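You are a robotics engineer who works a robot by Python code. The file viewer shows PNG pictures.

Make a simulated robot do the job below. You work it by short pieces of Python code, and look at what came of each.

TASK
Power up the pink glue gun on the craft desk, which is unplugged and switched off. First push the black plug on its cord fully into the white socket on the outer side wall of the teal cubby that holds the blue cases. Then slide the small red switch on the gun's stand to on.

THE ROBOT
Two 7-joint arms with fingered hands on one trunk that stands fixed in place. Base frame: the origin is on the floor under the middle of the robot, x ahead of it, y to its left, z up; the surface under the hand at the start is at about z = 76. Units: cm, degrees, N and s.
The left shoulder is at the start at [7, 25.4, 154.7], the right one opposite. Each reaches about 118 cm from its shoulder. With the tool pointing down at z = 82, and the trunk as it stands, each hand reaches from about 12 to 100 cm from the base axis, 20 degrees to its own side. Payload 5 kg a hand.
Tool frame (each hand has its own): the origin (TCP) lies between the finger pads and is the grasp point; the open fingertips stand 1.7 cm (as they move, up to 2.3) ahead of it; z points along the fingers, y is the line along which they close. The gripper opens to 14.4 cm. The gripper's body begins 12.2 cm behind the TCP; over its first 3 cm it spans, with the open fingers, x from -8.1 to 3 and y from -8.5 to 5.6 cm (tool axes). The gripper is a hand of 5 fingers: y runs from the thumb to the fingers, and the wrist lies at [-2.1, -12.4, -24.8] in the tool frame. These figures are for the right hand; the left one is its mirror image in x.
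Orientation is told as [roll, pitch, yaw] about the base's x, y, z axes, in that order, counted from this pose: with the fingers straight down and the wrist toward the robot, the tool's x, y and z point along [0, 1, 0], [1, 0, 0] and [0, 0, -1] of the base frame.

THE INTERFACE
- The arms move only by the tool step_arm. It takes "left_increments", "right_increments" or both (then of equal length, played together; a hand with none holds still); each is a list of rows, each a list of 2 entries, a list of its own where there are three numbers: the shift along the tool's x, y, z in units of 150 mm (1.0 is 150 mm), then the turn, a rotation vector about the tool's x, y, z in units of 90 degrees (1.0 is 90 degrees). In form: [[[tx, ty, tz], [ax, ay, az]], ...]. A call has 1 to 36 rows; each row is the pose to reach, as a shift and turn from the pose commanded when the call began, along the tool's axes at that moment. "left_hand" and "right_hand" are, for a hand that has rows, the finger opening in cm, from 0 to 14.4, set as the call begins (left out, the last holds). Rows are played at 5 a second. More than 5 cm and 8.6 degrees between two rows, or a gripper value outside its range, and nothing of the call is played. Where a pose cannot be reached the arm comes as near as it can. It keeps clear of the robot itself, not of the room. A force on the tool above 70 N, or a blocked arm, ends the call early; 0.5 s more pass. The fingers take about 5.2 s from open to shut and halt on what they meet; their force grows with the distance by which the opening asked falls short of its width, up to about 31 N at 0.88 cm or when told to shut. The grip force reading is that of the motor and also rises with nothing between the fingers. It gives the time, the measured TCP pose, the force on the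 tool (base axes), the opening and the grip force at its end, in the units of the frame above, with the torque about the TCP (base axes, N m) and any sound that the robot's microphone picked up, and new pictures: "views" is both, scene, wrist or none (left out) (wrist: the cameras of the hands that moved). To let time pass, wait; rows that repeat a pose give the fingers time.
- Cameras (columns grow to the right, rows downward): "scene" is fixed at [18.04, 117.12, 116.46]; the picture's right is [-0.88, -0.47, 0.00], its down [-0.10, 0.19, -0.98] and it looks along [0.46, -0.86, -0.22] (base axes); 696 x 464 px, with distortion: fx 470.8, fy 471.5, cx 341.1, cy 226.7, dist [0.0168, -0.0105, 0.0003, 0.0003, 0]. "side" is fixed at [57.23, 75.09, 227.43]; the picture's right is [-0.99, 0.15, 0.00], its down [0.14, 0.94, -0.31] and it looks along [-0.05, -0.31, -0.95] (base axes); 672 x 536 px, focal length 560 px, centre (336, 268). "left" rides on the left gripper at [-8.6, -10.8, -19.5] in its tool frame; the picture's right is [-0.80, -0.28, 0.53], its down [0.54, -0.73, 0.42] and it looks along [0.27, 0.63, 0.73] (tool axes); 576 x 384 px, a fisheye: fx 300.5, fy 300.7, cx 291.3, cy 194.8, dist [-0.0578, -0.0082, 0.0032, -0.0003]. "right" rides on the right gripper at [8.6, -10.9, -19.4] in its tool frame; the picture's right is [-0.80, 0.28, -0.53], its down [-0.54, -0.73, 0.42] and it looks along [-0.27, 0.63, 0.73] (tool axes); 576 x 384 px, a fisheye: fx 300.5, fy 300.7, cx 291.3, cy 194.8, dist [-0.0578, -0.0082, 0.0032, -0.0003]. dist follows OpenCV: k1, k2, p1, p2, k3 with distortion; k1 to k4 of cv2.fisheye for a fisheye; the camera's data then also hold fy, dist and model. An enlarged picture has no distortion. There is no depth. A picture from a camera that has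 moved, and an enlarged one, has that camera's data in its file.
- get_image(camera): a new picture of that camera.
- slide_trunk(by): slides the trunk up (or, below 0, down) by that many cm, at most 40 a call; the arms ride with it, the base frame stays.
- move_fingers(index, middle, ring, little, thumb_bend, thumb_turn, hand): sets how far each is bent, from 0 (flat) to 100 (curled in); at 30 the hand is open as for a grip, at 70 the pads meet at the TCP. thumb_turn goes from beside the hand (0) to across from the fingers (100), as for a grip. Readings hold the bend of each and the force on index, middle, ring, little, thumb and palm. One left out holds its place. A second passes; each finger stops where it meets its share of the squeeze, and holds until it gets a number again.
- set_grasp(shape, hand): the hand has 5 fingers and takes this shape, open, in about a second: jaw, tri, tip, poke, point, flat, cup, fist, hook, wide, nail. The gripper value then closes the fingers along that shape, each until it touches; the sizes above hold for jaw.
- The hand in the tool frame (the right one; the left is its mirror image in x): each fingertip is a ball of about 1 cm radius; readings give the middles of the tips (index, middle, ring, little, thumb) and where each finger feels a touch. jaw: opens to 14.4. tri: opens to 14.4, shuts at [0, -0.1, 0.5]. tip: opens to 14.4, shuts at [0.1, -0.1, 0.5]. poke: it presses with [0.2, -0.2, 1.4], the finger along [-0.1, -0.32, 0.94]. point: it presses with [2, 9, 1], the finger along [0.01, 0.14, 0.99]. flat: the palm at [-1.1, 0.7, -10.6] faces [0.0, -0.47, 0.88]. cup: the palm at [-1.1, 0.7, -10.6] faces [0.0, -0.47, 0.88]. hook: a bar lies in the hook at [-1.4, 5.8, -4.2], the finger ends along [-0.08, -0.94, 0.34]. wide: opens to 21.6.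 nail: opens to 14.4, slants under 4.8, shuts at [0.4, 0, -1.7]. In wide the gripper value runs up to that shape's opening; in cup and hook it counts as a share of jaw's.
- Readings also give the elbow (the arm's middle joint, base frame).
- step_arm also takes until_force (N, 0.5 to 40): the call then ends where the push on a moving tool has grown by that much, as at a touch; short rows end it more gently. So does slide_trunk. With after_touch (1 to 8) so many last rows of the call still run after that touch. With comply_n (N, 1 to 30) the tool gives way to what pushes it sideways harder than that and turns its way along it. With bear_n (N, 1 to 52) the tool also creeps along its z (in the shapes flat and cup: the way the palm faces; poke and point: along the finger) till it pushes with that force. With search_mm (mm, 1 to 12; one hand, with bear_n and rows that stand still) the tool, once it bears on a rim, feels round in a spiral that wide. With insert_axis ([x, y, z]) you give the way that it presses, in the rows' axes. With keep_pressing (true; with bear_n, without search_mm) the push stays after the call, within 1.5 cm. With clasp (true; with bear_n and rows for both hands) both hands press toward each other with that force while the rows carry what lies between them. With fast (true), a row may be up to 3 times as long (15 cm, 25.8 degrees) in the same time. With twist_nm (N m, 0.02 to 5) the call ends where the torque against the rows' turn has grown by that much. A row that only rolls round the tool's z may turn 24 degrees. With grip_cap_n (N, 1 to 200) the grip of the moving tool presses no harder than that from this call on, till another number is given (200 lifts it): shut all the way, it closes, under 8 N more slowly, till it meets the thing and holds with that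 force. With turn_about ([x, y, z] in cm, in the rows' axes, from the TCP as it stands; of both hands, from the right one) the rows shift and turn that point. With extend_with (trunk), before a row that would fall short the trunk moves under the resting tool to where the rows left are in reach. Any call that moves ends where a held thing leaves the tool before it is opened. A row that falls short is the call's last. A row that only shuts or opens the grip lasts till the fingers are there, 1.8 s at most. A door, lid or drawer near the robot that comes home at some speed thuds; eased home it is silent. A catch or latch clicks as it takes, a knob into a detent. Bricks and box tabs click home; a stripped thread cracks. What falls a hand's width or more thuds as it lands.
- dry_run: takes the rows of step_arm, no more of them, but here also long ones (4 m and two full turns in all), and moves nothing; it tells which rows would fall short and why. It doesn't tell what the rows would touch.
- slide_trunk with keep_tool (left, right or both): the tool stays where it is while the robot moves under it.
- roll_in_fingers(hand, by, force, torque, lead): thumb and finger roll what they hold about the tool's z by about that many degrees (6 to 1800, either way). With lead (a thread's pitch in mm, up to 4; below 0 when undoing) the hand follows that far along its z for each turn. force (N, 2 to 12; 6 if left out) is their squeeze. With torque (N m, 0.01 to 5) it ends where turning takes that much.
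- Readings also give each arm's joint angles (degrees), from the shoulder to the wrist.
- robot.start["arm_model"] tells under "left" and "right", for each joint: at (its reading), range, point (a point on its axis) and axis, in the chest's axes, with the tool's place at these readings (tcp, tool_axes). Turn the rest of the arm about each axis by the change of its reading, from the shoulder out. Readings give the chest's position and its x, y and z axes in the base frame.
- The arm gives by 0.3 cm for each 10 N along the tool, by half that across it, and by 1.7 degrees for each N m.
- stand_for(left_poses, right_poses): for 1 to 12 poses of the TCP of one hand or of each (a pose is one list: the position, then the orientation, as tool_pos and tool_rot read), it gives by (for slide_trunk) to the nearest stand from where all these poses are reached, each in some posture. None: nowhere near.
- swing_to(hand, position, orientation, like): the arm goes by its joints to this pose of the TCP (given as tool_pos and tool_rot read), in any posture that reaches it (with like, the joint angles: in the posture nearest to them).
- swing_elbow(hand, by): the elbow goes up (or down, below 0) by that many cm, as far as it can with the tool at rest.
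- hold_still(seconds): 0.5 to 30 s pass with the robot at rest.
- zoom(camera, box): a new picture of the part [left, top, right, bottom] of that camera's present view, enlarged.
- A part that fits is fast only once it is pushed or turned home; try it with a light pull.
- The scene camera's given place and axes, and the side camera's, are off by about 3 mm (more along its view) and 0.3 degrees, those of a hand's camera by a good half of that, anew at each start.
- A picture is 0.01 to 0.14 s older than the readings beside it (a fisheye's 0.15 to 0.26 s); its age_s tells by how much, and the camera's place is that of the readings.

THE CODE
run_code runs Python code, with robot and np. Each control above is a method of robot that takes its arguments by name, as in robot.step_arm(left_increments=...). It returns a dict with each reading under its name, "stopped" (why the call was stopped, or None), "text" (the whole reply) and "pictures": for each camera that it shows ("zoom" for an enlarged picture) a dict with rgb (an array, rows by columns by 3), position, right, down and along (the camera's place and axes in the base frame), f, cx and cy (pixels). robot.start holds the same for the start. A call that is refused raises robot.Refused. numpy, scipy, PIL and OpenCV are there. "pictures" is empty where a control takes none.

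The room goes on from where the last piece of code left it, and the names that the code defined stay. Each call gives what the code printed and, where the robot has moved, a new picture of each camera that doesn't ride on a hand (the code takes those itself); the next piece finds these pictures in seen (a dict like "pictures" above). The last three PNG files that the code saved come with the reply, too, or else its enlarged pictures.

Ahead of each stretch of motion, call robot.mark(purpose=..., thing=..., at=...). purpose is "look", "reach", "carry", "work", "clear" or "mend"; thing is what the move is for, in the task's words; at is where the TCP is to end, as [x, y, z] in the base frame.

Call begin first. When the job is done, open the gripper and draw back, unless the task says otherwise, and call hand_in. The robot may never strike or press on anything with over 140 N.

Request:
begin()

```text
The code runs in /workdir/runs/start0.
t: 0.0
left_tool_pos: [35.29, 48.85, 112.26]
left_tool_rot: [-0.2, 0.0, -0.1]
left_ft_force: [-0.7, -0.4, -0.2]
left_wrist_torque: [0.0, 0.0, -0.01]
left_finger_gap: 14.38
left_finger_force: 0.1
left_shape: jaw
left_bend: [30.0, 30.0, 30.0, 30.0, 30.0, 97.0]
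left_finger forces: [0.1, 0.0, 0.0, 0.1, 0.0, 0.1]
left_fingertips: [[-0.87, 8.1, 0.49], [1.6, 8.18, 0.66], [3.85, 8.35, -0.05], [6.11, 7.99, -2.65], [0.02, -8.28, 0.26]]
left_joint angles: [-45.8, 30.5, 42.6, 144.2, 49.3, -71.6, 4.2]
left_elbow: [-19.32, 51.25, 125.21]
right_tool_pos: [80.68, 1.38, 122.4]
right_tool_rot: [-0.1, 0.1, 0.1]
right_ft_force: [-0.1, -0.4, -0.7]
right_wrist_torque: [0.04, -0.04, -0.01]
right_finger_gap: 14.39
right_finger_force: 0.0
right_shape: jaw
right_bend: [30.0, 30.0, 30.0, 30.0, 30.0, 97.0]
right_finger forces: [0.0, 0.0, 0.0, 0.0, 0.0, 0.0]
right_fingertips: [[0.95, 8.06, 0.49], [-1.63, 8.17, 0.62], [-3.91, 8.2, 0.04], [-6.11, 8.01, -2.63], [-0.09, -8.19, 0.2]]
right_joint angles: [51.9, 11.6, -47.3, 95.3, 18.8, -96.7, 47.7]
right_elbow: [44.88, -32.01, 127.96]
trunk travel left (down, up): [-64.4, 29.6]
chest position: [0.54, 0.3, 154.55]
chest axes: [[1.0, 0.0004, -0.0035], [-0.0004, 1.0, -0.0019], [0.0035, 0.0019, 1.0]]
at 0 s; pictures: scene, side
```

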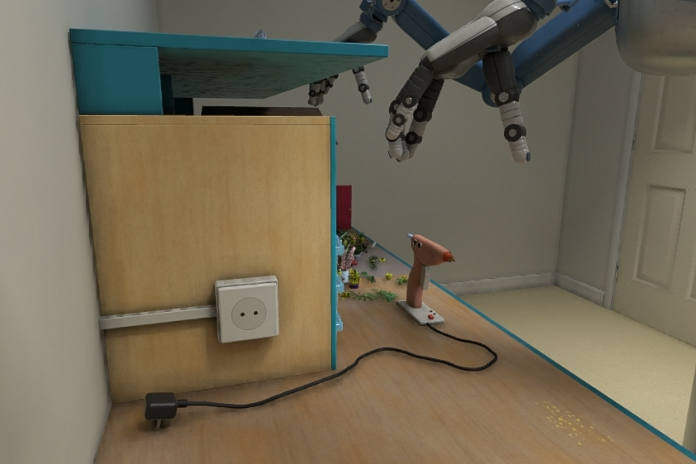

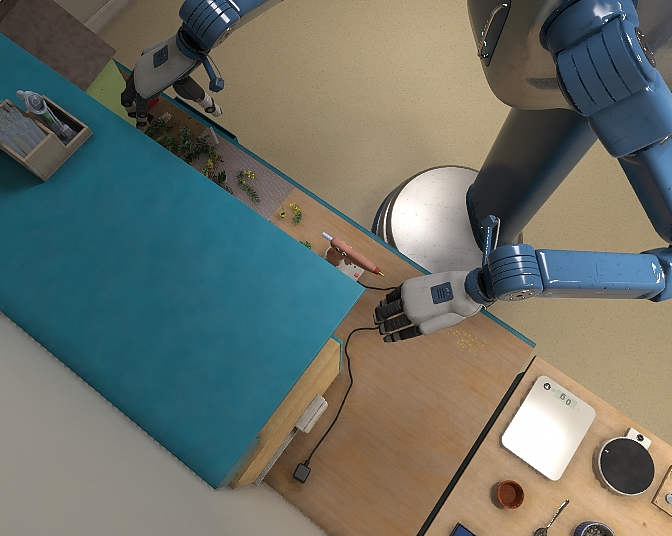

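```python
from PIL import Image
print(robot.start.keys())
for k,v in robot.start['pictures'].items():
    print(k,{a:b for a,b in v.items() if a!='rgb'})
print(robot.start['arm_model'])
def Z(cam,box,name):
    r=robot.zoom(camera=cam,box=box)
    p=r['pictures']['zoom']
    Image.fromarray(p['rgb']).save(name+'.png')
    print(name,p['rgb'].shape,{a:b for a,b in p.items() if a!='rgb'})
    return p
zp=Z('scene',[125,375,215,445],'zp')
zs=Z('scene',[200,265,300,355],'zs')
zp2=Z('side',[275,445,335,495],'zp2')
```

```text
dict_keys(['stopped', 'text', 't', 'left_tool_pos', 'left_tool_rot', 'left_ft_force', 'left_wrist_torque', 'left_finger_gap', 'left_finger_force', 'left_shape', 'left_bend', 'left_finger forces', 'left_fingertips', 'left_joint angles', 'left_elbow', 'right_tool_pos', 'right_tool_rot', 'right_ft_force', 'right_wrist_torque', 'right_finger_gap', 'right_finger_force', 'right_shape', 'right_bend', 'right_finger forces', 'right_fingertips', 'right_joint angles', 'right_elbow', 'trunk travel left (down, up)', 'chest position', 'chest axes', 'pictures', 'arm_model'])
scene {'position': array([ 18.04, 117.12, 116.46]), 'right': array([-0.8811, -0.473 ,  0.    ]), 'down': array([-0.103 ,  0.1918, -0.976 ]), 'along': array([ 0.4617, -0.8599, -0.2177]), 'f': 470.8, 'cx': 341.1, 'cy': 226.7, 'fy': 471.5, 'dist': array([ 0.0168, -0.0105,  0.0003,  0.0003,  0.    ]), 'model': 'radial', 'age_s': 0.034}
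right {'position': array([ 69.97,  10.1 , 141.83]), 'right': array([ 0.2839, -0.7964,  0.5341]), 'down': array([-0.726 , -0.5424, -0.4229]), 'along': array([ 0.6264, -0.2676, -0.7321]), 'f': 300.5, 'cx': 291.3, 'cy': 194.8, 'fy': 300.7, 'dist': array([-0.0578, -0.0082,  0.0032, -0.0003]), 'model': 'fisheye', 'age_s': 0.199}
left {'position': array([ 24.55,  40.41, 131.65]), 'right': array([-0.2847, -0.7965, -0.5334]), 'down': array([-0.7251,  0.5429, -0.4237]), 'along': array([ 0.627 ,  0.2662, -0.732 ]), 'f': 300.5, 'cx': 291.3, 'cy': 194.8, 'fy': 300.7, 'dist': array([-0.0578, -0.0082,  0.0032, -0.0003]), 'model': 'fisheye', 'age_s': 0.176}
side {'position': array([ 57.23,  75.09, 227.43]), 'right': array([-0.9889,  0.1487,  0.    ]), 'down': array([ 0.1412,  0.9391, -0.3132]), 'along': array([-0.0466, -0.3097, -0.9497]), 'f': 560.5, 'cx': 336.0, 'cy': 268.0, 'age_s': 0.023}
{'left': {'at': [-45.75, 30.45, 42.64, 144.21, 49.29, -71.58, 4.17], 'range': [[-66.0, 170.0], [-23.0, 147.0], [-147.0, 147.0], [2.0, 144.0], [-164.0, 164.0], [-115.0, 115.0], [-172.0, 172.0]], 'point': [[6.46, 16.88, 0.1], [6.46, 25.08, 0.11], [-2.18, 32.22, -8.35], [-19.67, 50.91, -29.09], [-5.72, 52.65, -26.67], [22.0, 50.59, -17.19], [25.34, 50.59, -21.56]], 'axis': [[0.0, -1.0, -0.0019], [0.7003, 0.0013, -0.7139], [0.6154, -0.508, 0.6027], [0.2081, -0.6328, -0.7458], [-0.9438, 0.0703, -0.323], [-0.0589, -0.9973, -0.0448], [-0.6068, 0.0002, 0.7949]], 'slides': [False, False, False, False, False, False, False], 'tcp': [34.59, 48.46, -41.93], 'tool_axes': [[0.0011, 1.0, 0.0006], [1.0, -0.0011, 0.0062], [0.0062, 0.0006, -1.0]]}, 'right': {'at': [51.93, 11.6, -47.26, 95.28, 18.8, -96.71, 47.73], 'range': [[-66.0, 170.0], [-23.0, 147.0], [-147.0, 147.0], [2.0, 144.0], [-164.0, 164.0], [-115.0, 115.0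], [-172.0, 172.0]], 'point': [[6.46, -17.46, 0.03], [6.46, -25.66, 0.02], [17.31, -28.47, -8.43], [44.52, -32.49, -26.57], [53.76, -22.81, -21.63], [67.26, -1.25, -6.94], [70.6, -1.24, -11.31]], 'axis': [[0.0, -1.0, -0.0019], [-0.6139, 0.0015, -0.7894], [0.7733, -0.1999, -0.6018], [0.3432, -0.6661, 0.6623], [0.4598, 0.734, 0.4999], [0.5888, -0.6734, 0.4471], [0.6065, 0.0024, -0.7951]], 'slides': [False, False, False, False, False, False, False], 'tcp': [79.84, 0.95, -31.68], 'tool_axes': [[-0.0006, 1.0, 0.0026], [1.0, 0.0006, 0.0059], [0.0059, 0.0026, -1.0]]}}
zp (460, 696, 3) {'position': array([ 18.04, 117.12, 116.46]), 'right': array([-0.8811, -0.473 ,  0.    ]), 'down': array([-0.103 ,  0.1918, -0.976 ]), 'along': array([ 0.4617, -0.8599, -0.2177]), 'f': 3110.0, 'cx': 1473.9, 'cy': -974.0, 'age_s': 0.034}
zs (460, 696, 3) {'position': array([ 18.04, 117.12, 116.46]), 'right': array([-0.8811, -0.473 ,  0.    ]), 'down': array([-0.103 ,  0.1918, -0.976 ]), 'along': array([ 0.4617, -0.8599, -0.2177]), 'f': 2413.2, 'cx': 814.2, 'cy': -196.0, 'age_s': 0.034}
zp2 (536, 672, 3) {'position': array([ 57.23,  75.09, 227.43]), 'right': array([-0.9889,  0.1487,  0.    ]), 'down': array([ 0.1412,  0.9391, -0.3132]), 'along': array([-0.0466, -0.3097, -0.9497]), 'f': 6008.7, 'cx': 668.3, 'cy': -1897.4, 'age_s': 0.023}
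at 0 s; pictures: zp.png, zs.png, zp2.png
```

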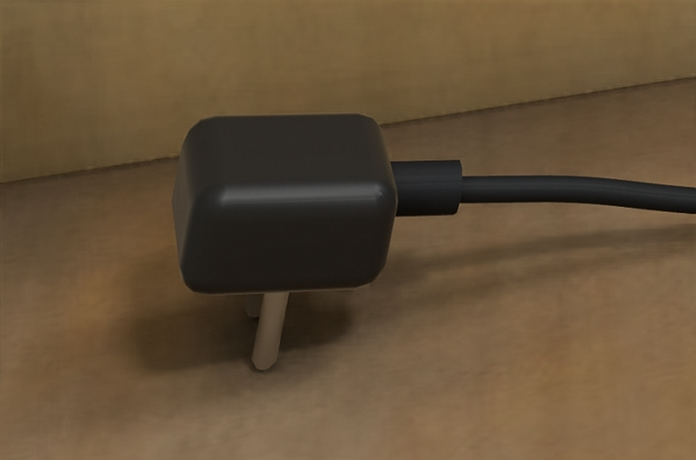

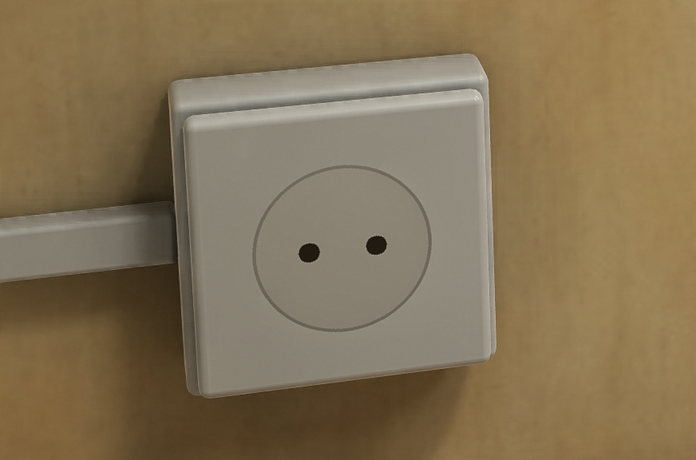

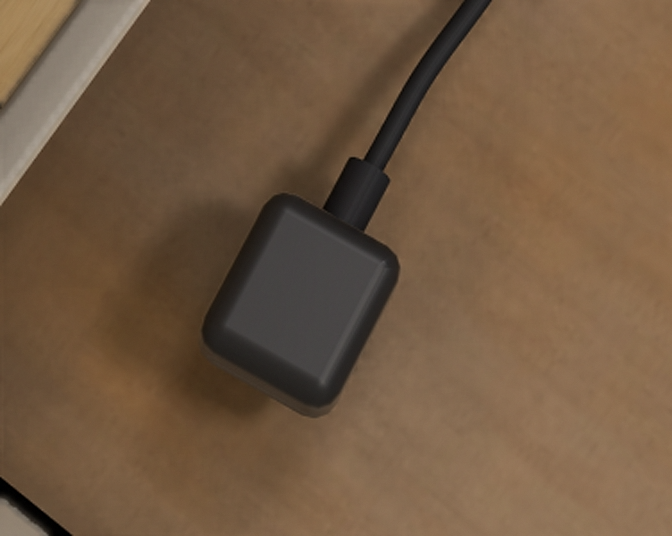

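```python
zg=Z('scene',[385,280,465,340],'zg')
zg2=Z('side',[315,225,395,295],'zg2')
zs2=Z('side',[275,380,345,445],'zs2')
```

```text
zg (460, 696, 3) {'position': array([ 18.04, 117.12, 116.46]), 'right': array([-0.8811, -0.473 ,  0.    ]), 'down': array([-0.103 ,  0.1918, -0.976 ]), 'along': array([ 0.4617, -0.8599, -0.2177]), 'f': 3614.7, 'cx': -295.3, 'cy': -408.0, 'age_s': 0.034}
zg2 (536, 672, 3) {'position': array([ 57.23,  75.09, 227.43]), 'right': array([-0.9889,  0.1487,  0.    ]), 'down': array([ 0.1412,  0.9391, -0.3132]), 'along': array([-0.0466, -0.3097, -0.9497]), 'f': 4291.9, 'cx': 190.5, 'cy': 329.3, 'age_s': 0.023}
zs2 (536, 672, 3) {'position': array([ 57.23,  75.09, 227.43]), 'right': array([-0.9889,  0.1487,  0.    ]), 'down': array([ 0.1412,  0.9391, -0.3132]), 'along': array([-0.0466, -0.3097, -0.9497]), 'f': 4622.1, 'cx': 550.4, 'cy': -923.6, 'age_s': 0.023}
at 0 s; pictures: zg.png, zg2.png, zs2.png
```

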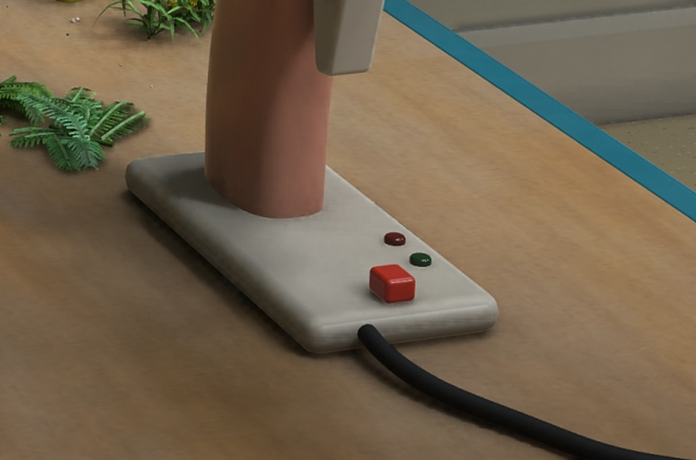

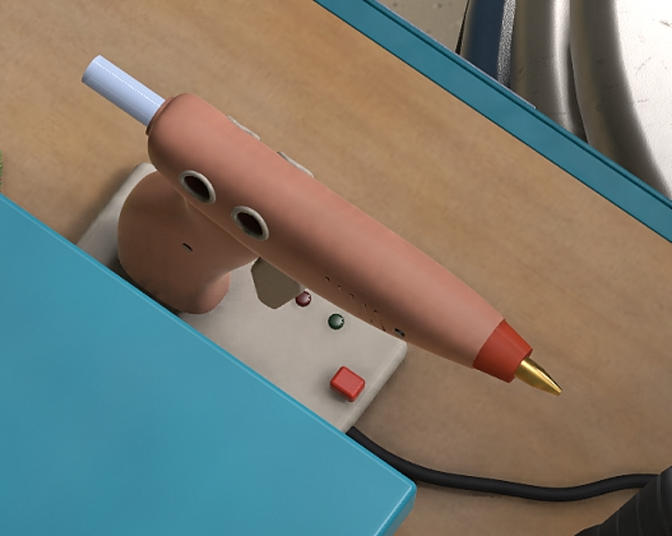

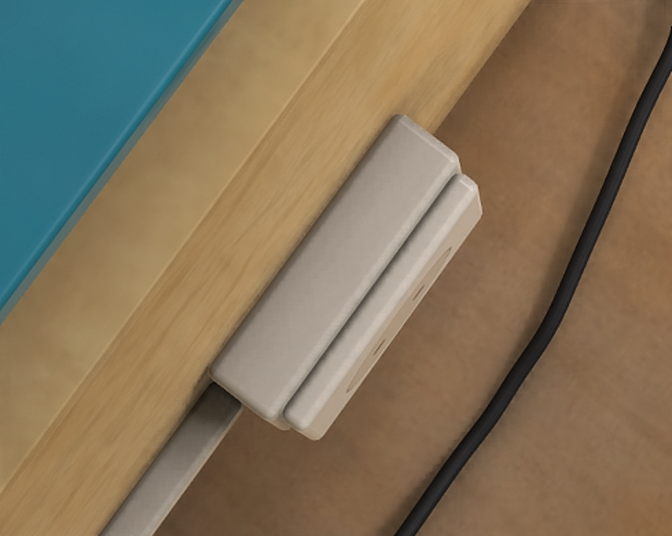

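```python
for c in ['left','right']:
    p=robot.get_image(camera=c)['pictures'][c]
    Image.fromarray(p['rgb']).resize((1152,768),Image.LANCZOS).save(c+'.png')
zo=Z('side',[200,300,480,536],'zo')
```

```text
zo (536, 672, 3) {'position': array([ 57.23,  75.09, 227.43]), 'right': array([-0.9889,  0.1487,  0.    ]), 'down': array([ 0.1412,  0.9391, -0.3132]), 'along': array([-0.0466, -0.3097, -0.9497]), 'f': 1273.0, 'cx': 326.9, 'cy': -72.7, 'age_s': 0.023}
at 0 s; pictures: left.png, right.png, zo.png
```

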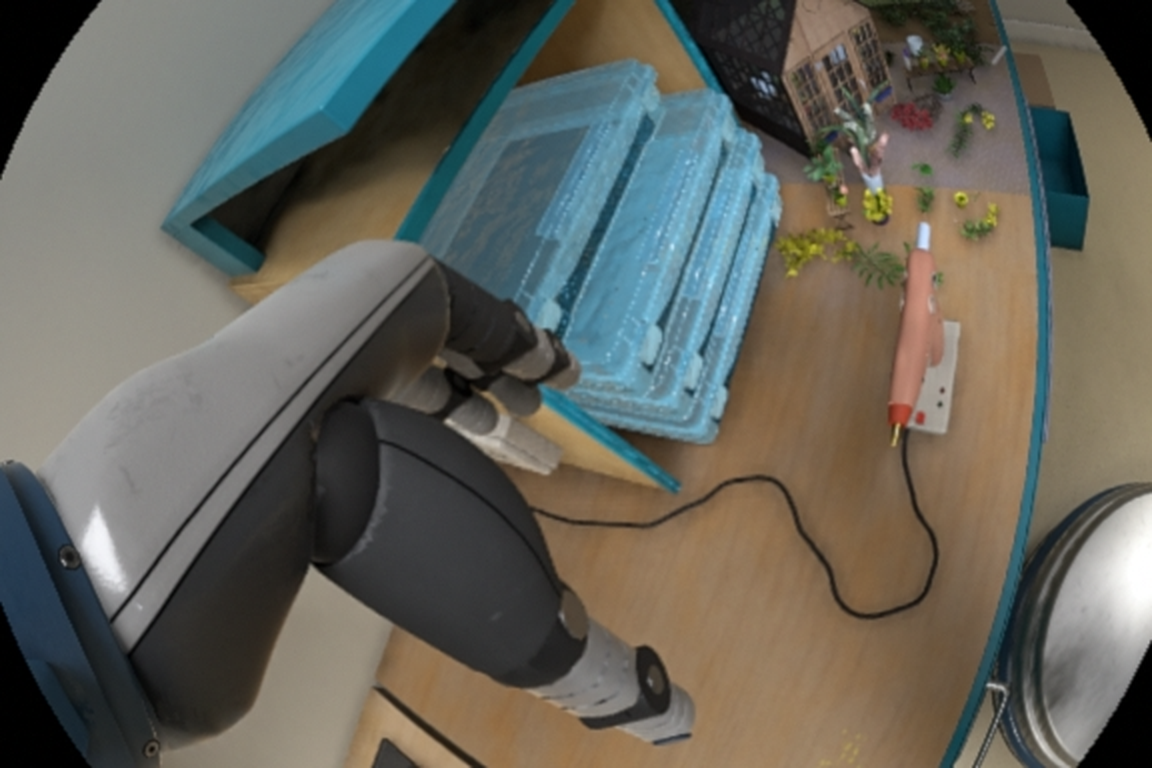

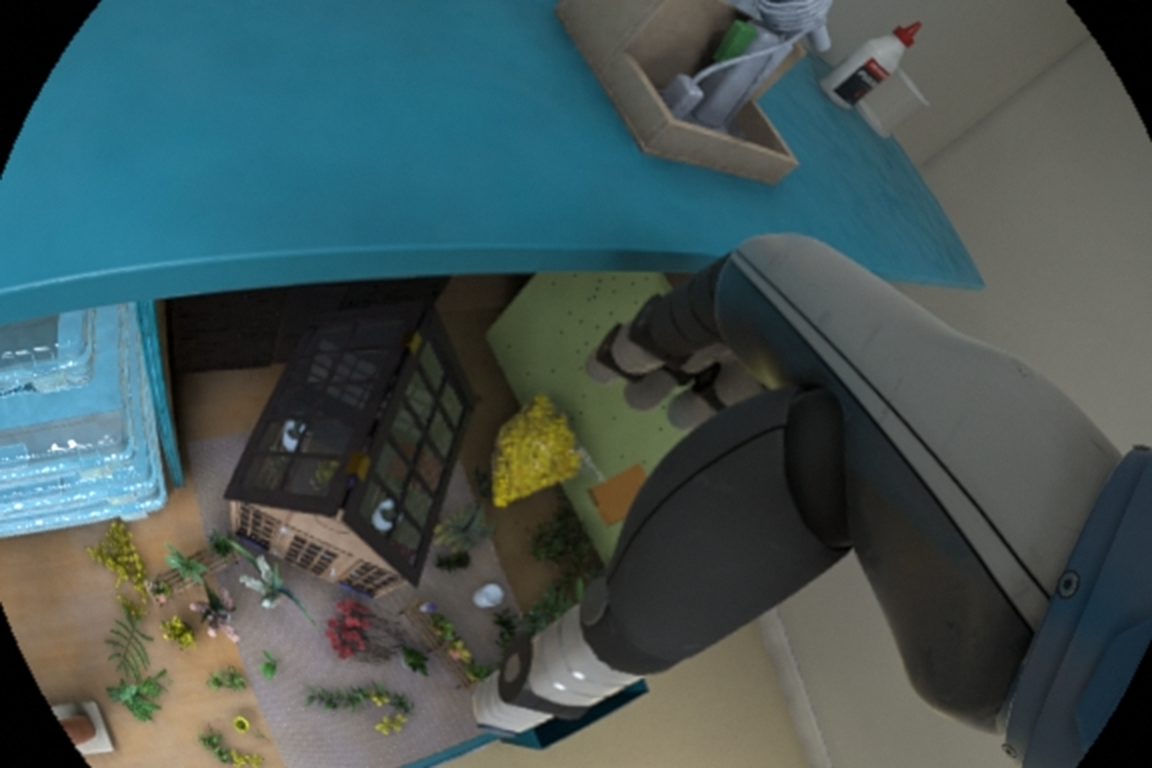

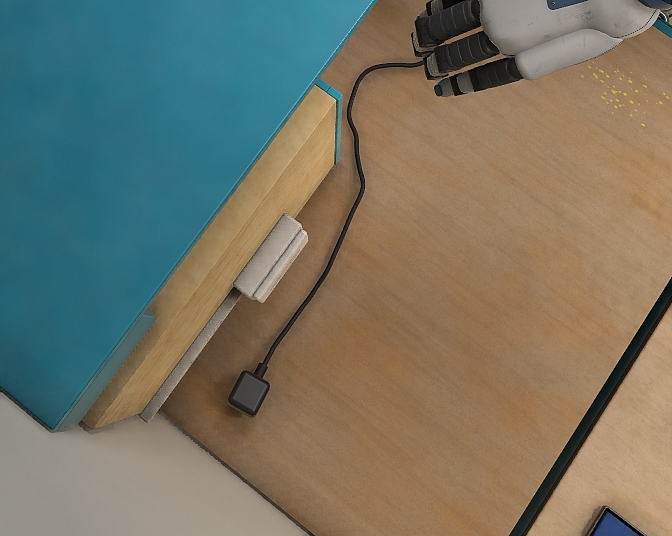

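```python
import cv2
from scipy.spatial.transform import Rotation as Rot
np.set_printoptions(precision=2,suppress=True)
def ray(p,u,v):
    f=p['f'];fy=p.get('fy',f)
    if 'dist' in p:
        K=np.array([[f,0,p['cx']],[0,fy,p['cy']],[0,0,1]])
        pt=np.array([[[u,v]]],float)
        if p['model']=='fisheye': x,y=cv2.fisheye.undistortPoints(pt,K,np.array(p['dist']))[0,0]
        else: x,y=cv2.undistortPoints(pt,K,np.array(p['dist']))[0,0]
    else: x,y=(u-p['cx'])/f,(v-p['cy'])/fy
    d=p['along']+x*p['right']+y*p['down']
    return np.array(p['position']),d/np.linalg.norm(d)
def proj(p,P):
    P=np.atleast_2d(np.array(P,float))-p['position']
    c=np.stack([P@p['right'],P@p['down'],P@p['along']],1)
    f=p['f'];fy=p.get('fy',f)
    K=np.array([[f,0,p['cx']],[0,fy,p['cy']],[0,0,1]])
    if 'dist' in p:
        if p['model']=='fisheye': return cv2.fisheye.projectPoints(c[:,None,:],np.zeros(3),np.zeros(3),K,np.array(p['dist']))[0][:,0]
        return cv2.projectPoints(c,np.zeros(3),np.zeros(3),K,np.array(p['dist']))[0][:,0]
    return np.stack([f*c[:,0]/c[:,2]+p['cx'],fy*c[:,1]/c[:,2]+p['cy']],1)
def tri(*obs):
    A=np.zeros((3,3));b=np.zeros(3);rs=[]
    for p,u,v in obs:
        o,d=ray(p,u,v);M=np.eye(3)-np.outer(d,d);A+=M;b+=M@o;rs.append((o,M))
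    X=np.linalg.solve(A,b)
    return X,[round(float(np.linalg.norm(M@(X-o))),2) for o,M in rs]
def atz(p,u,v,z):
    o,d=ray(p,u,v);return o+d*(z-o[2])/d[2]
h1=tri((zs,309,252.5),(zs2,379,346));h2=tri((zs,376.3,245.3),(zs2,418.5,292.5))
print('holes',h1,h2,np.linalg.norm(h1[0]-h2[0]))
print('plate TL',tri((zs,188,128),(zs2,305,425)),'TR',tri((zs,480,101),(zs2,476,187)))
print('plate BL',tri((zs,204,397),(zs2,318,439)),'BR',tri((zs,490,359),(zs2,482,213)))
print('box back TL',tri((zs,170,81),(zs2,210,372)),'TR',tri((zs,475,54),(zs2,400,113)))
print('sleeve end',tri((zp,461,187),(zp2,371,167)))
print('plug top c',tri((zp,288,152),(zp2,303,297)))
print('switch',tri((zg,392,272),(zg2,348,381)))
print('leds',tri((zg,394.5,238),(zg2,303.5,299)),tri((zg,420,258),(zg2,336,321)))
sc=robot.start['pictures']['scene'];sd=robot.start['pictures']['side'];lf=robot.start['pictures']['left']
print('cubby corner bottom',tri((sc,335,370),(zo,338,164),(lf,339,246)))
print('cubby corner top',tri((sc,335,117),(zo,342,95)))
print('shelf corner',tri((sc,388,45),(zg2,416,487)))
print('shelf corner back',tri((sc,69,29),(zo,52,431)))
print('pin tip', atz(zp,263,368,76))
print('desk/wall', atz(zo,160,413,76),atz(zo,310,535,76))
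print('nozzle',tri((sc,456,261),(zg2,561,393)))
```

```text
holes (array([61.06, 67.42, 89.1 ]), [0.04, 0.04]) (array([59.71, 66.1 , 89.09]), [0.04, 0.04]) 1.8843640204547873
plate TL (array([63.32, 69.48, 93.11]), [0.02, 0.02]) TR (array([57.63, 63.74, 93.05]), [0.03, 0.03])
plate BL (array([63.32, 69.56, 85.05]), [0.03, 0.03]) BR (array([57.55, 63.82, 85.1 ]), [0.07, 0.07])
box back TL (array([65.7 , 67.66, 93.53]), [0.03, 0.03]) TR (array([59.47, 61.42, 93.5 ]), [0.03, 0.03])
sleeve end (array([64.35, 75.84, 78.54]), [0.06, 0.06])
plug top c (array([66.24, 78.44, 80.26]), [0.01, 0.01])
switch (array([44.5 , 29.13, 77.82]), [0.01, 0.01])
leds (array([45.55, 25.57, 77.26]), [0.01, 0.01]) (array([44.5 , 26.6 , 77.27]), [0.01, 0.01])
cubby corner bottom (array([52.79, 54.86, 76.18]), [0.15, 0.18, 0.07])
cubby corner top (array([ 52.74,  54.54, 117.09]), [0.07, 0.07])
shelf corner (array([ 47.52,  47.33, 127.67]), [0.03, 0.03])
shelf corner back (array([ 77.87,  77.76, 127.68]), [0.12, 0.12])
pin tip [66.19 79.57 76.  ]
desk/wall [76.62 79.21 76.  ] [61.9  93.91 76.  ]
nozzle (array([38.65, 34.82, 91.72]), [0.11, 0.11])
at 0 s; pictures: none, as the robot has not moved
```

```python
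D=np.array([1,1,0])/np.sqrt(2);N=np.array([-1,1,0])/np.sqrt(2);U=np.array([0,0,1.])
B=np.stack([D,N,U],1)
def dn(P): return np.array(P)@B
def bs(d,n,z): return B@np.array([d,n,z],float)
a=Image.fromarray(zp['rgb']).crop((150,90,490,390)).resize((1360,1200),Image.BICUBIC)
a=Image.fromarray((255*(np.array(a)/255.)**0.6).astype(np.uint8));a.save('a.png')
b=Image.fromarray(zp2['rgb']).crop((170,130,440,430)).resize((1080,1200),Image.BICUBIC)
b=Image.fromarray((255*(np.array(b)/255.)**0.7).astype(np.uint8));b.save('b.png')
zh=Z('scene',[370,0,580,175],'zh')
```

```text
zh (460, 696, 3) {'position': array([ 18.04, 117.12, 116.46]), 'right': array([-0.88, -0.47,  0.  ]), 'down': array([-0.1 ,  0.19, -0.98]), 'along': array([ 0.46, -0.86, -0.22]), 'f': 1242.5, 'cx': -4.0, 'cy': 595.5, 'age_s': 0.034}
at 0 s; pictures: a.png, b.png, zh.png
```

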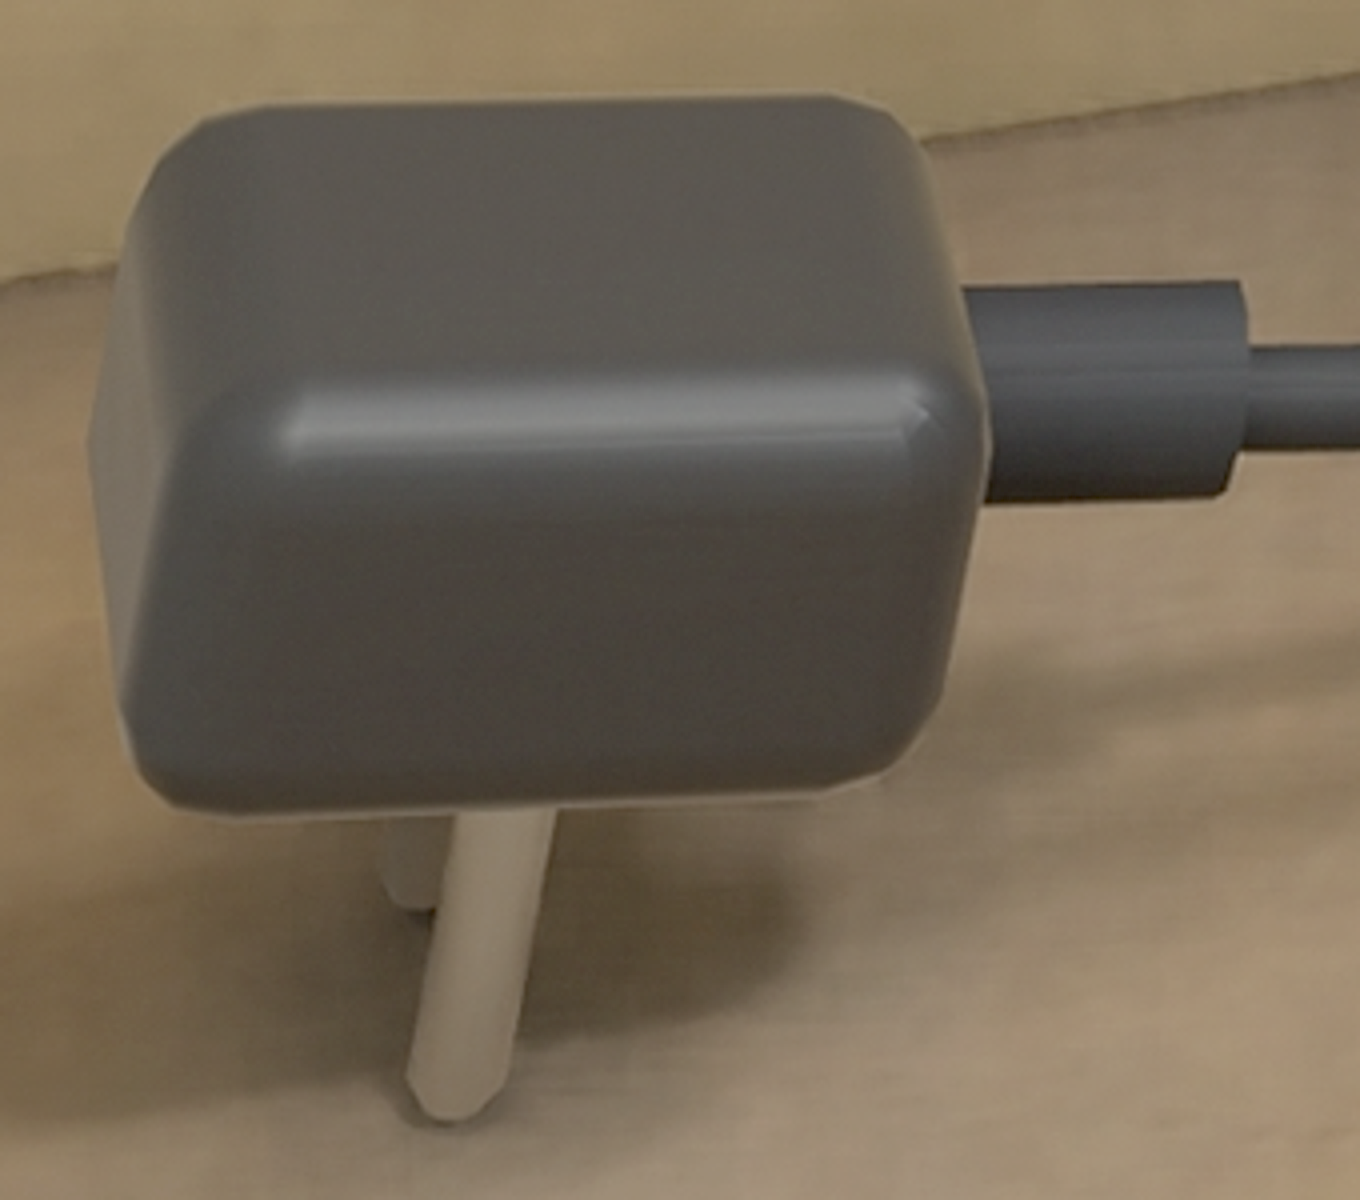

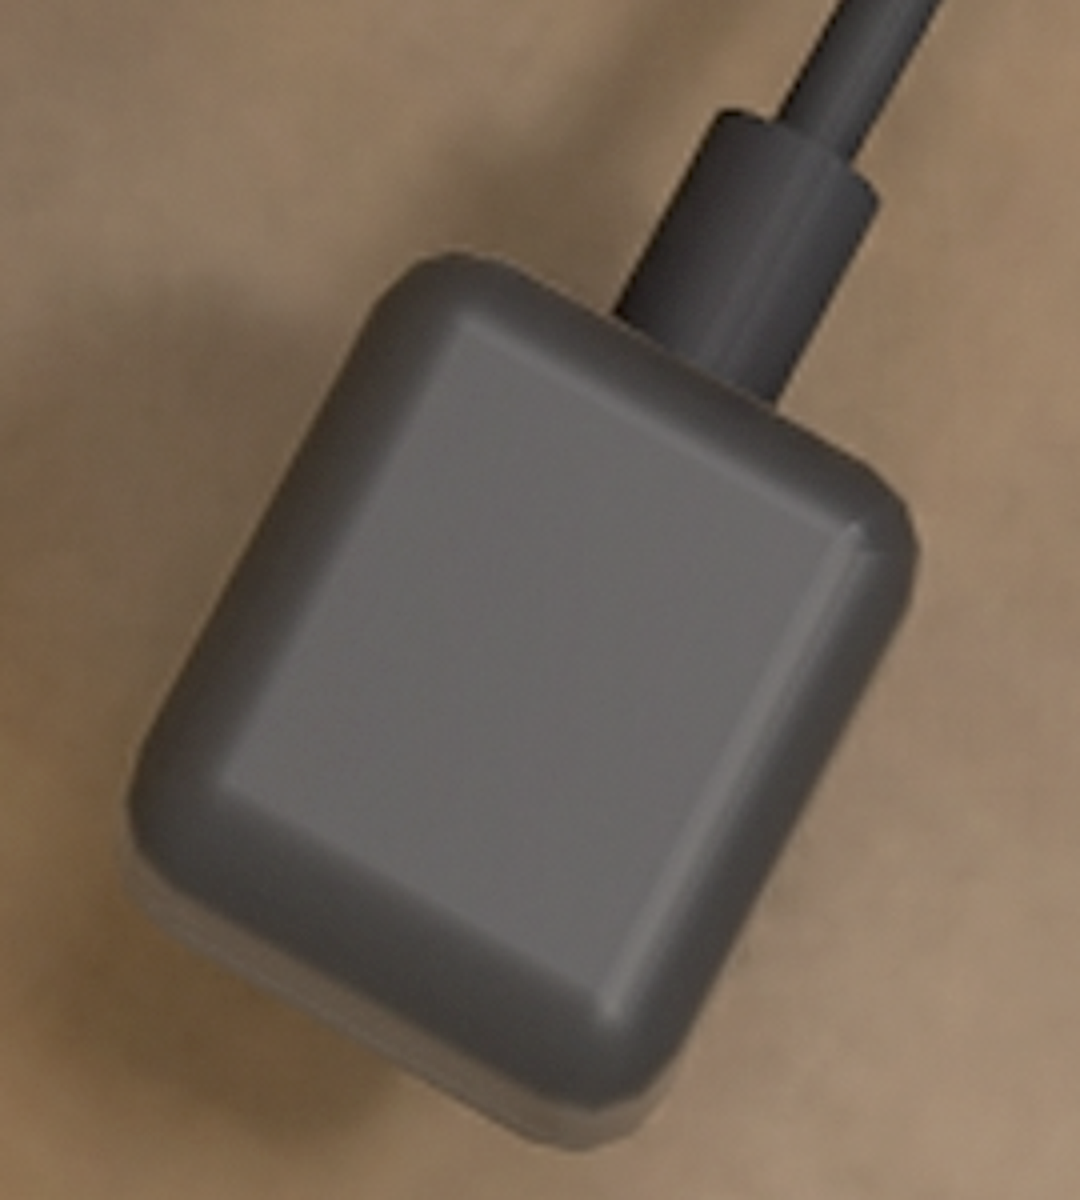

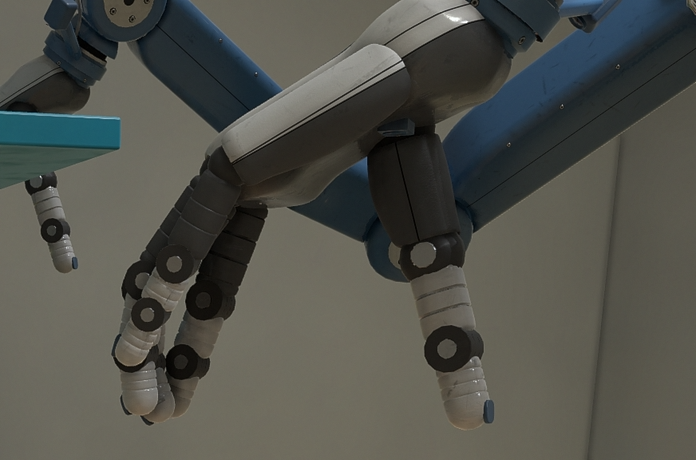

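```python
from scipy.optimize import least_squares
from scipy.spatial import ConvexHull
A_=lambda pts: np.array(pts,float)/4+[150,90]-0.375
B_=lambda pts: np.array(pts,float)/4+[170,130]-0.375
oa=A_([(270,105),(550,100),(830,95),(890,115),(925,165),(962,285),(988,420),(975,540),(945,690),(885,770),(820,790),(600,799),(230,815),(170,803),(125,720),(105,570),(88,445),(110,310),(130,215),(165,150),(210,117)])
ob=B_([(455,252),(510,265),(620,320),(770,402),(860,452),(905,500),(919,555),(905,615),(800,830),(690,1050),(640,1130),(580,1150),(520,1135),(400,1072),(180,950),(130,895),(122,850),(135,770),(250,535),(370,305),(410,268)])
sph=np.array([[np.cos(a)*np.cos(e),np.sin(a)*np.cos(e),np.sin(e)] for a in np.radians(np.arange(0,91,15)) for e in np.radians(np.arange(0,91,15))])
def boxpts(h,r):
    out=[]
    for s in [(i,j,k) for i in(-1,1) for j in(-1,1) for k in(-1,1)]:
        out.append((np.array(h)-r+r*sph)*s)
    return np.vstack(out)
def sdist(p,P,pts):
    H=ConvexHull(proj(p,P)).equations
    return (pts@H[:,:2].T+H[:,2]).max(1)
def ldist(p,P0,P1,pts):
    a,b=proj(p,[P0,P1]);d=(b-a)/np.linalg.norm(b-a)
    return (pts-a)@np.array([-d[1],d[0]])
R0=np.stack([D,-N,-U],1)  # plug frame: x away from cord, y pin line, z along pins
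def res(x):
    c=x[:3];R=R0@Rot.from_rotvec(x[3:6]).as_matrix();h=x[6:9];r=x[9];L=x[10];px=x[11]
    P=boxpts(h,r)@R.T+c
    W=lambda q:c+R@np.array(q)
    e=[sdist(zp,P,oa),sdist(zp2,P+x[12]*np.array([.6,.8,0]),ob)]
    e.append(ldist(zp,W([px,-.95,0]),W([px,-.95,3]),A_([(505,820),(459,1070)])))
    e.append((proj(zp,[W([px,-.95,h[2]+L-.24]),W([px,.95,h[2]+L-.24])])-A_([(458,1072),(428,862)])).ravel()*.5)
    return np.concatenate(e)
s=least_squares(res,[66.4,78.6,79,0,.2,0,2,1.7,1.2,.5,1.9,0,0],diff_step=None)
print(s.x,np.abs(s.fun).max(),np.degrees(s.x[3:6]))
pc=s.x[:3];pR=R0@Rot.from_rotvec(s.x[3:6]).as_matrix();ph=s.x[6:9];pr=s.x[9];pL=s.x[10]
print(dn(pc));print(pR.T@B)
print('tips',pc+pR@[0,-.95,ph[2]+pL],pc+pR@[0,.95,ph[2]+pL])
Rb=np.array([[0,1,0],[1,0,0],[0,0,-1.]]).T
def rot2R(r): return Rot.from_euler('xyz',r,degrees=True).as_matrix()@Rb
def R2rot(R): return Rot.from_matrix(R@Rb.T).as_euler('xyz',degrees=True)
def fk(q,side='left',rd=None,dz=0):
    rd=rd or robot.start
    m=robot.start['arm_model'][side]
    R=np.eye(3);t=np.zeros(3);pts=[]
    for i in range(7):
        p=np.array(m['point'][i]);ax=np.array(m['axis'][i])
        pts.append(R@p+t)
        Ri=Rot.from_rotvec(ax/np.linalg.norm(ax)*np.radians(q[i]-m['at'][i])).as_matrix()
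        t=R@(p-Ri@p)+t;R=R@Ri
    C=np.array(rd['chest axes']).T;c=np.array(rd['chest position'])+[0,0,dz]
    return C@(R@np.array(m['tcp'])+t)+c, C@R@np.array(m['tool_axes']).T, np.array(pts)@C.T+c
print(fk(robot.start['left_joint angles']))
```

```text
[66.36 78.55 79.17  0.03  0.24 -0.16  1.98  1.77  1.19  0.59  1.9   0.
  0.08] 1.534534703092163 [ 1.93 13.92 -9.41]
[102.46   8.62  79.17]
[[ 0.96  0.16  0.24]
 [ 0.17 -0.99 -0.01]
 [ 0.24  0.05 -0.97]]
tips [65.98 79.73 76.18] [67.53 78.63 76.15]
(array([ 34.93,  48.67, 112.37]), array([[ 0.,  1.,  0.],
       [ 1., -0., -0.],
       [-0.,  0., -1.]]), array([[  6.99,  17.18, 154.6 ],
       [  6.99,  25.38, 154.59],
       [ -1.69,  32.51, 146.16],
       [-19.26,  51.18, 125.47],
       [ -5.3 ,  52.92, 127.82],
       [ 22.47,  50.86, 137.17],
       [ 25.78,  50.85, 132.78]]))
at 0 s; pictures: none, as the robot has not moved
```

```python
def atn(p,u,v,n):
    o,d=ray(p,u,v);return o+d*(n-o@N)/(d@N)
def atd(p,u,v,dd):
    o,d=ray(p,u,v);return o+d*(dd-o@D)/(d@D)
print('conduit top at wall',dn(atn(zs,0,218,1.39)),dn(atn(zs,165,202,1.39)))
zt=atn(zs,0,218,1.39)[2]
for uv in [(102,533),(143,533),(154,533)]: print(dn(atz(zs2,*uv,zt)))
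print(dn(atn(zs,0,231,2.4)),dn(atn(zs,0,283,2.4)))
sock=(h1[0]+h2[0])/2;print(dn(sock),dn(h1[0]),dn(h2[0]))
Ri=np.stack([-U,D,-N],1)
gy=pR[:,1].copy();gy[2]=0;gy/=np.linalg.norm(gy);gz=pR[:,2]-gy*(pR[:,2]@gy);gz/=np.linalg.norm(gz);pR2=np.stack([np.cross(gy,gz),gy,gz],1)
poses=[list(pc)+list(R2rot(pR2)),list(sock+N*2.4)+list(R2rot(Ri)),list(sock+N*8)+list(R2rot(Ri))]
print(np.array(poses))
print(robot.stand_for(left_poses=[[float(x) for x in p] for p in poses])['text'])
rng=np.array(robot.start['arm_model']['left']['range'])
def ik(P,R,q0,dz=0,side='left'):
    def f(q):
        p,r,_=fk(q,side,dz=dz)
        return np.r_[p-P,30*Rot.from_matrix(r@R.T).as_rotvec(),0.003*(q-q0)]
    s=least_squares(f,np.clip(q0,rng[:,0]+.1,rng[:,1]-.1),bounds=(rng[:,0],rng[:,1]))
    return s.x,np.linalg.norm(s.fun[:6])
for dz in (0,-10,-20):
    q=np.array([30,40,40,60,30,-60,0.])
    for P,R in [(pc,pR2),(sock+N*8,Ri),(sock+N*2.4,Ri)]:
        q,e=ik(P,R,q,dz);print(dz,q,round(e,2),dn(fk(q,dz=dz)[2][[3,5]]).ravel())
```

```text
conduit top at wall [99.17  1.39 89.91] [94.62  1.39 89.87]
[99.65  1.31 89.91]
[98.96  2.25 89.91]
[98.78  2.5  89.91]
[99.15  2.4  89.91] [99.26  2.4  88.36]
[89.9   4.51 89.09] [90.85  4.5  89.1 ] [88.96  4.52 89.09]
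[[ 66.36  78.55  79.17  14.02   0.   -35.45]
 [ 58.69  68.46  89.09 -90.     0.    45.  ]
 [ 54.73  72.42  89.09 -90.     0.    45.  ]]
by: -40.0
0 [  32.07   33.8    36.98   21.45   47.07  -57.95 -110.99] 0.01 [ 58.39  16.83 124.13  96.5   20.22 103.77]
0 [ 16.82  35.66  76.89   5.39  85.83 -81.63 -46.45] 0.01 [ 52.06  26.36 120.34  77.46  37.32  86.98]
0 [ 20.27  34.73  76.01   2.    85.12 -79.63 -49.8 ] 0.89 [ 53.23  24.34 120.63  78.2   31.99  86.04]
-10 [ 19.87  34.41  28.46  50.23  53.79 -67.84 -90.44] 0.0 [ 53.67  21.59 110.22  96.51  20.23 103.76]
-10 [  7.61  18.08  68.46  55.25  92.73 -77.87 -15.55] 0.0 [ 40.34  20.5  101.67  77.47  37.32  86.96]
-10 [  9.3   13.8   66.29  59.79  90.72 -74.7  -14.39] 0.0 [ 39.09  17.02 100.73  77.47  31.72  86.96]
-20 [ 16.4   38.24  26.81  63.83  56.09 -74.8  -78.98] 0.0 [ 53.52  25.11 101.16  96.51  20.23 103.76]
-20 [  5.1   15.62  67.09  73.35  91.36 -76.    -0.3 ] 0.0 [37.75 20.38 90.69 77.47 37.32 86.96]
-20 [  6.88  11.85  64.25  77.07  88.68 -72.86   0.73] 0.0 [36.78 17.1  89.95 77.47 31.72 86.96]
at 0 s; pictures: scene, side
```

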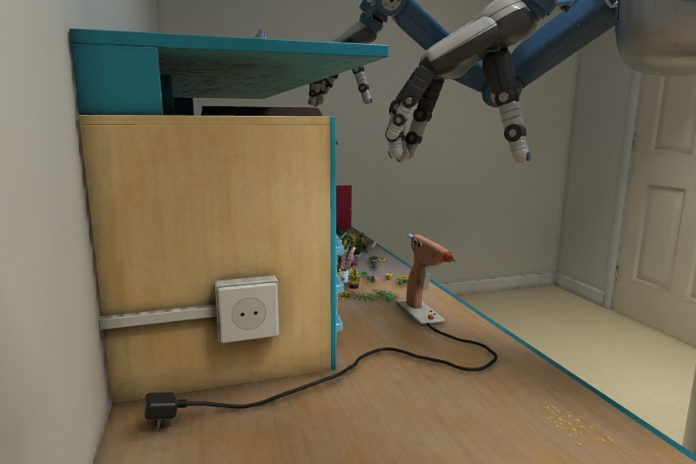

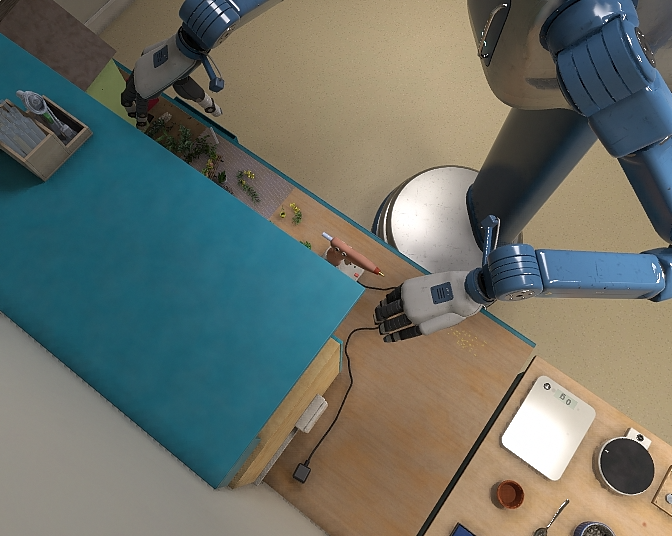

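```python
from scipy.spatial.transform import Slerp
cmd={'left':(np.array(robot.start['left_tool_pos']),rot2R(robot.start['left_tool_rot'])),'right':(np.array(robot.start['right_tool_pos']),rot2R(robot.start['right_tool_rot']))}
def rows(poses,side='left'):
    P0,R0=cmd[side]
    return [[[float(x) for x in R0.T@(P-P0)/15],[float(x) for x in Rot.from_matrix(R0.T@R).as_rotvec(degrees=True)/90]] for P,R in poses]
print(robot.dry_run(left_increments=rows([(bs(96,16,92),pR2),(pc,pR2),(bs(97,14,88),pR2),(sock+N*8,Ri),(sock+N*1.5,Ri)]))['text'])
for p in poses: print(robot.stand_for(left_poses=[[float(x) for x in p]])['text'])
zr=Z('side',[80,0,260,170],'zr')
zr2=Z('scene',[290,0,420,120],'zr2')
```

```text
left hand would fall short: row 4 (row 4: the arm is stretched; short by 1.7 cm and 30.0 degrees; another posture of the arm reaches the last pose; with extend_with the robot looks for a place from which the rows are in reach)
left fingertips at the last pose, as now bent (base frame): [[65.4, 73.2, 90.2], [65.5, 73.2, 87.7], [65.1, 73.7, 85.4], [63.1, 75.3, 83.2], [53.6, 61.7, 89.2]]
by: -50.0
by: -30.0
by: -30.0
zr (536, 672, 3) {'position': array([ 57.23,  75.09, 227.43]), 'right': array([-0.99,  0.15,  0.  ]), 'down': array([ 0.14,  0.94, -0.31]), 'along': array([-0.05, -0.31, -0.95]), 'f': 1767.3, 'cx': 859.4, 'cy': 845.0, 'age_s': 0.023}
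zr2 (460, 696, 3) {'position': array([ 18.04, 117.12, 116.46]), 'right': array([-0.88, -0.47,  0.  ]), 'down': array([-0.1 ,  0.19, -0.98]), 'along': array([ 0.46, -0.86, -0.22]), 'f': 1814.9, 'cx': 294.4, 'cy': 869.8, 'age_s': 0.034}
at 0 s; pictures: scene, side, zr.png, zr2.png
```

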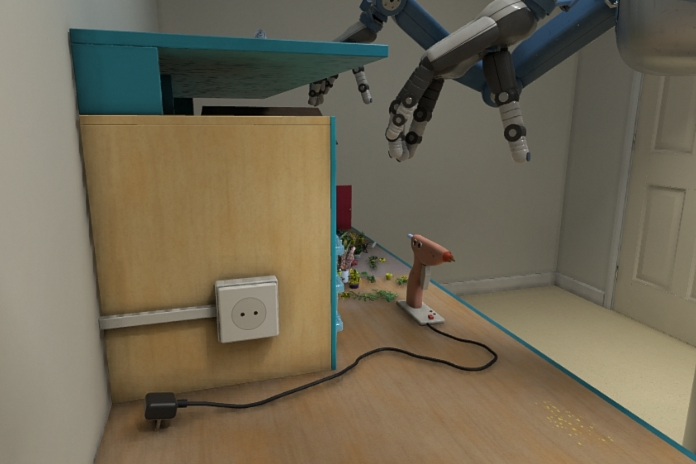

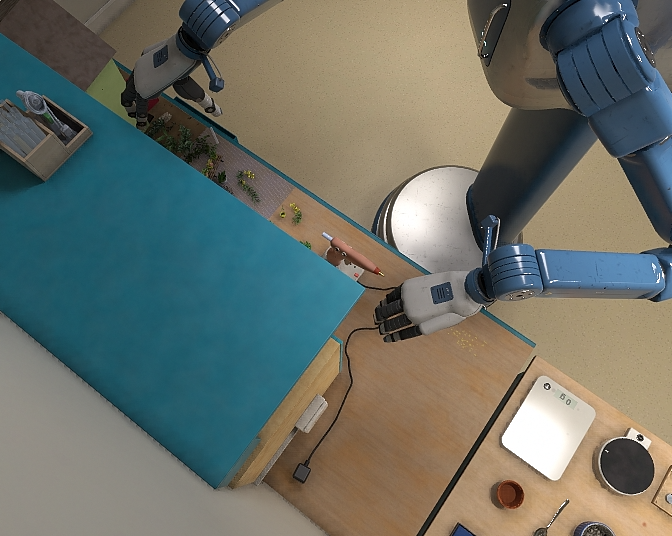

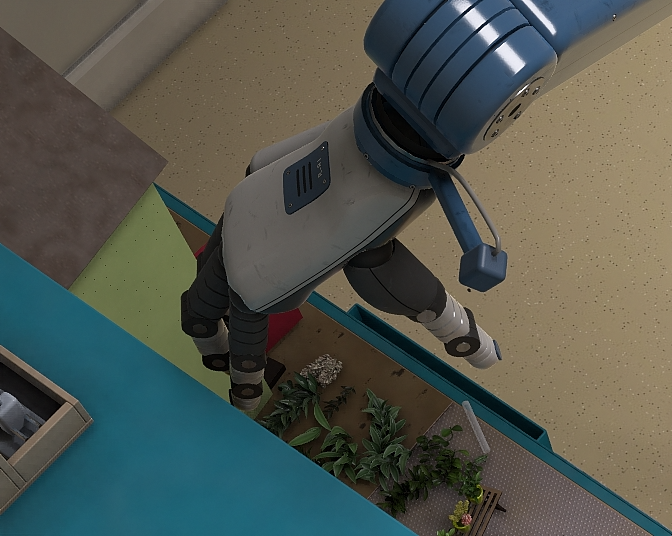

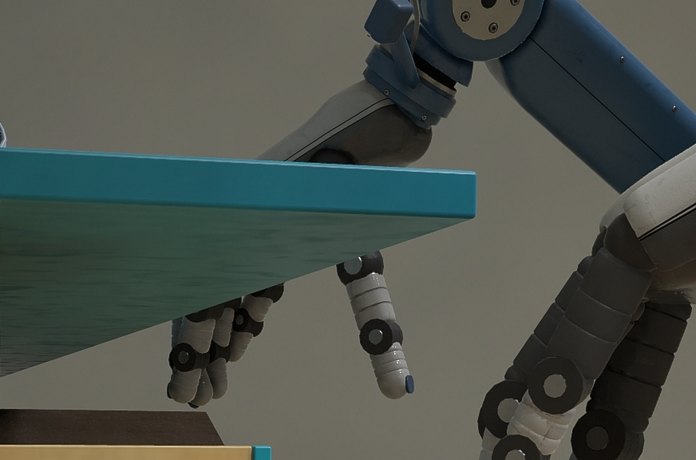

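```python
q=np.array(robot.start['right_joint angles'])
P,R,_=fk(q,'right')
for dz in (-5,-10,-15,-20,-25):
    q,e=ik(P,R,q,dz,'right');print(dz,q,round(e,2),fk(q,'right',dz=dz)[2][3])
q=np.array(robot.start['left_joint angles'])
P0,R0_=cmd['left'];P0=P0-[0,0,16]
def seg(a,b,n):
    sl=Slerp([0,1],Rot.from_matrix([a[1],b[1]]))
    return [(a[0]+(b[0]-a[0])*t,sl(t).as_matrix()) for t in np.linspace(0,1,n+1)[1:]]
way=[(P0,R0_),(bs(96,16,90),pR2),(pc,pR2),(bs(97,14,88),pR2),(sock+N*8,Ri),(sock+N*1.5,Ri)]
for a,b in zip(way,way[1:]):
    for P,R in seg(a,b,10): q,e=ik(P,R,q,-16)
    print(q,round(e,2),dn(fk(q,dz=-16)[2][[3,5]]).ravel())
```

```text
-5 [  55.33   10.74  -45.73   95.97   20.76 -100.79   46.99] 0.0 [ 46.61 -31.59 125.19]
-10 [  59.02    9.72  -44.13   95.94   22.66 -104.57   46.28] 0.0 [ 48.21 -30.83 122.8 ]
-15 [  62.95    8.56  -42.53   95.2    24.48 -108.02   45.53] 0.0 [ 49.72 -29.95 120.69]
-20 [  67.1     7.31  -40.96   93.75   26.18 -111.09   44.73] 0.0 [ 51.07 -29.01 118.86]
-25 [  71.46    6.01  -39.44   91.59   27.74 -113.74   43.84] 0.0 [ 52.22 -28.02 117.3 ]
[-14.54  58.82  23.23  81.53  85.08 -60.67 -65.92] 0.0 [ 49.82  43.72 115.48  90.04  27.61 114.6 ]
[ 11.96  50.81   3.19  59.15  79.41 -57.38 -76.34] 0.0 [ 55.36  32.02 110.54  96.51  20.23 103.76]
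[ -9.1   57.56  18.32  78.84  83.19 -59.97 -66.37] 0.0 [ 50.85  41.74 114.2   91.05  25.61 112.59]
[-11.21  27.41  42.18  66.96 125.79 -56.72 -13.45] 0.0 [35.84 33.49 98.4  77.47 37.32 86.96]
[ -9.29  24.78  38.32  71.41 123.1  -51.19 -12.04] 0.0 [35.34 31.11 97.12 77.47 30.82 86.96]
at 0 s; pictures: none, as the robot has not moved
```

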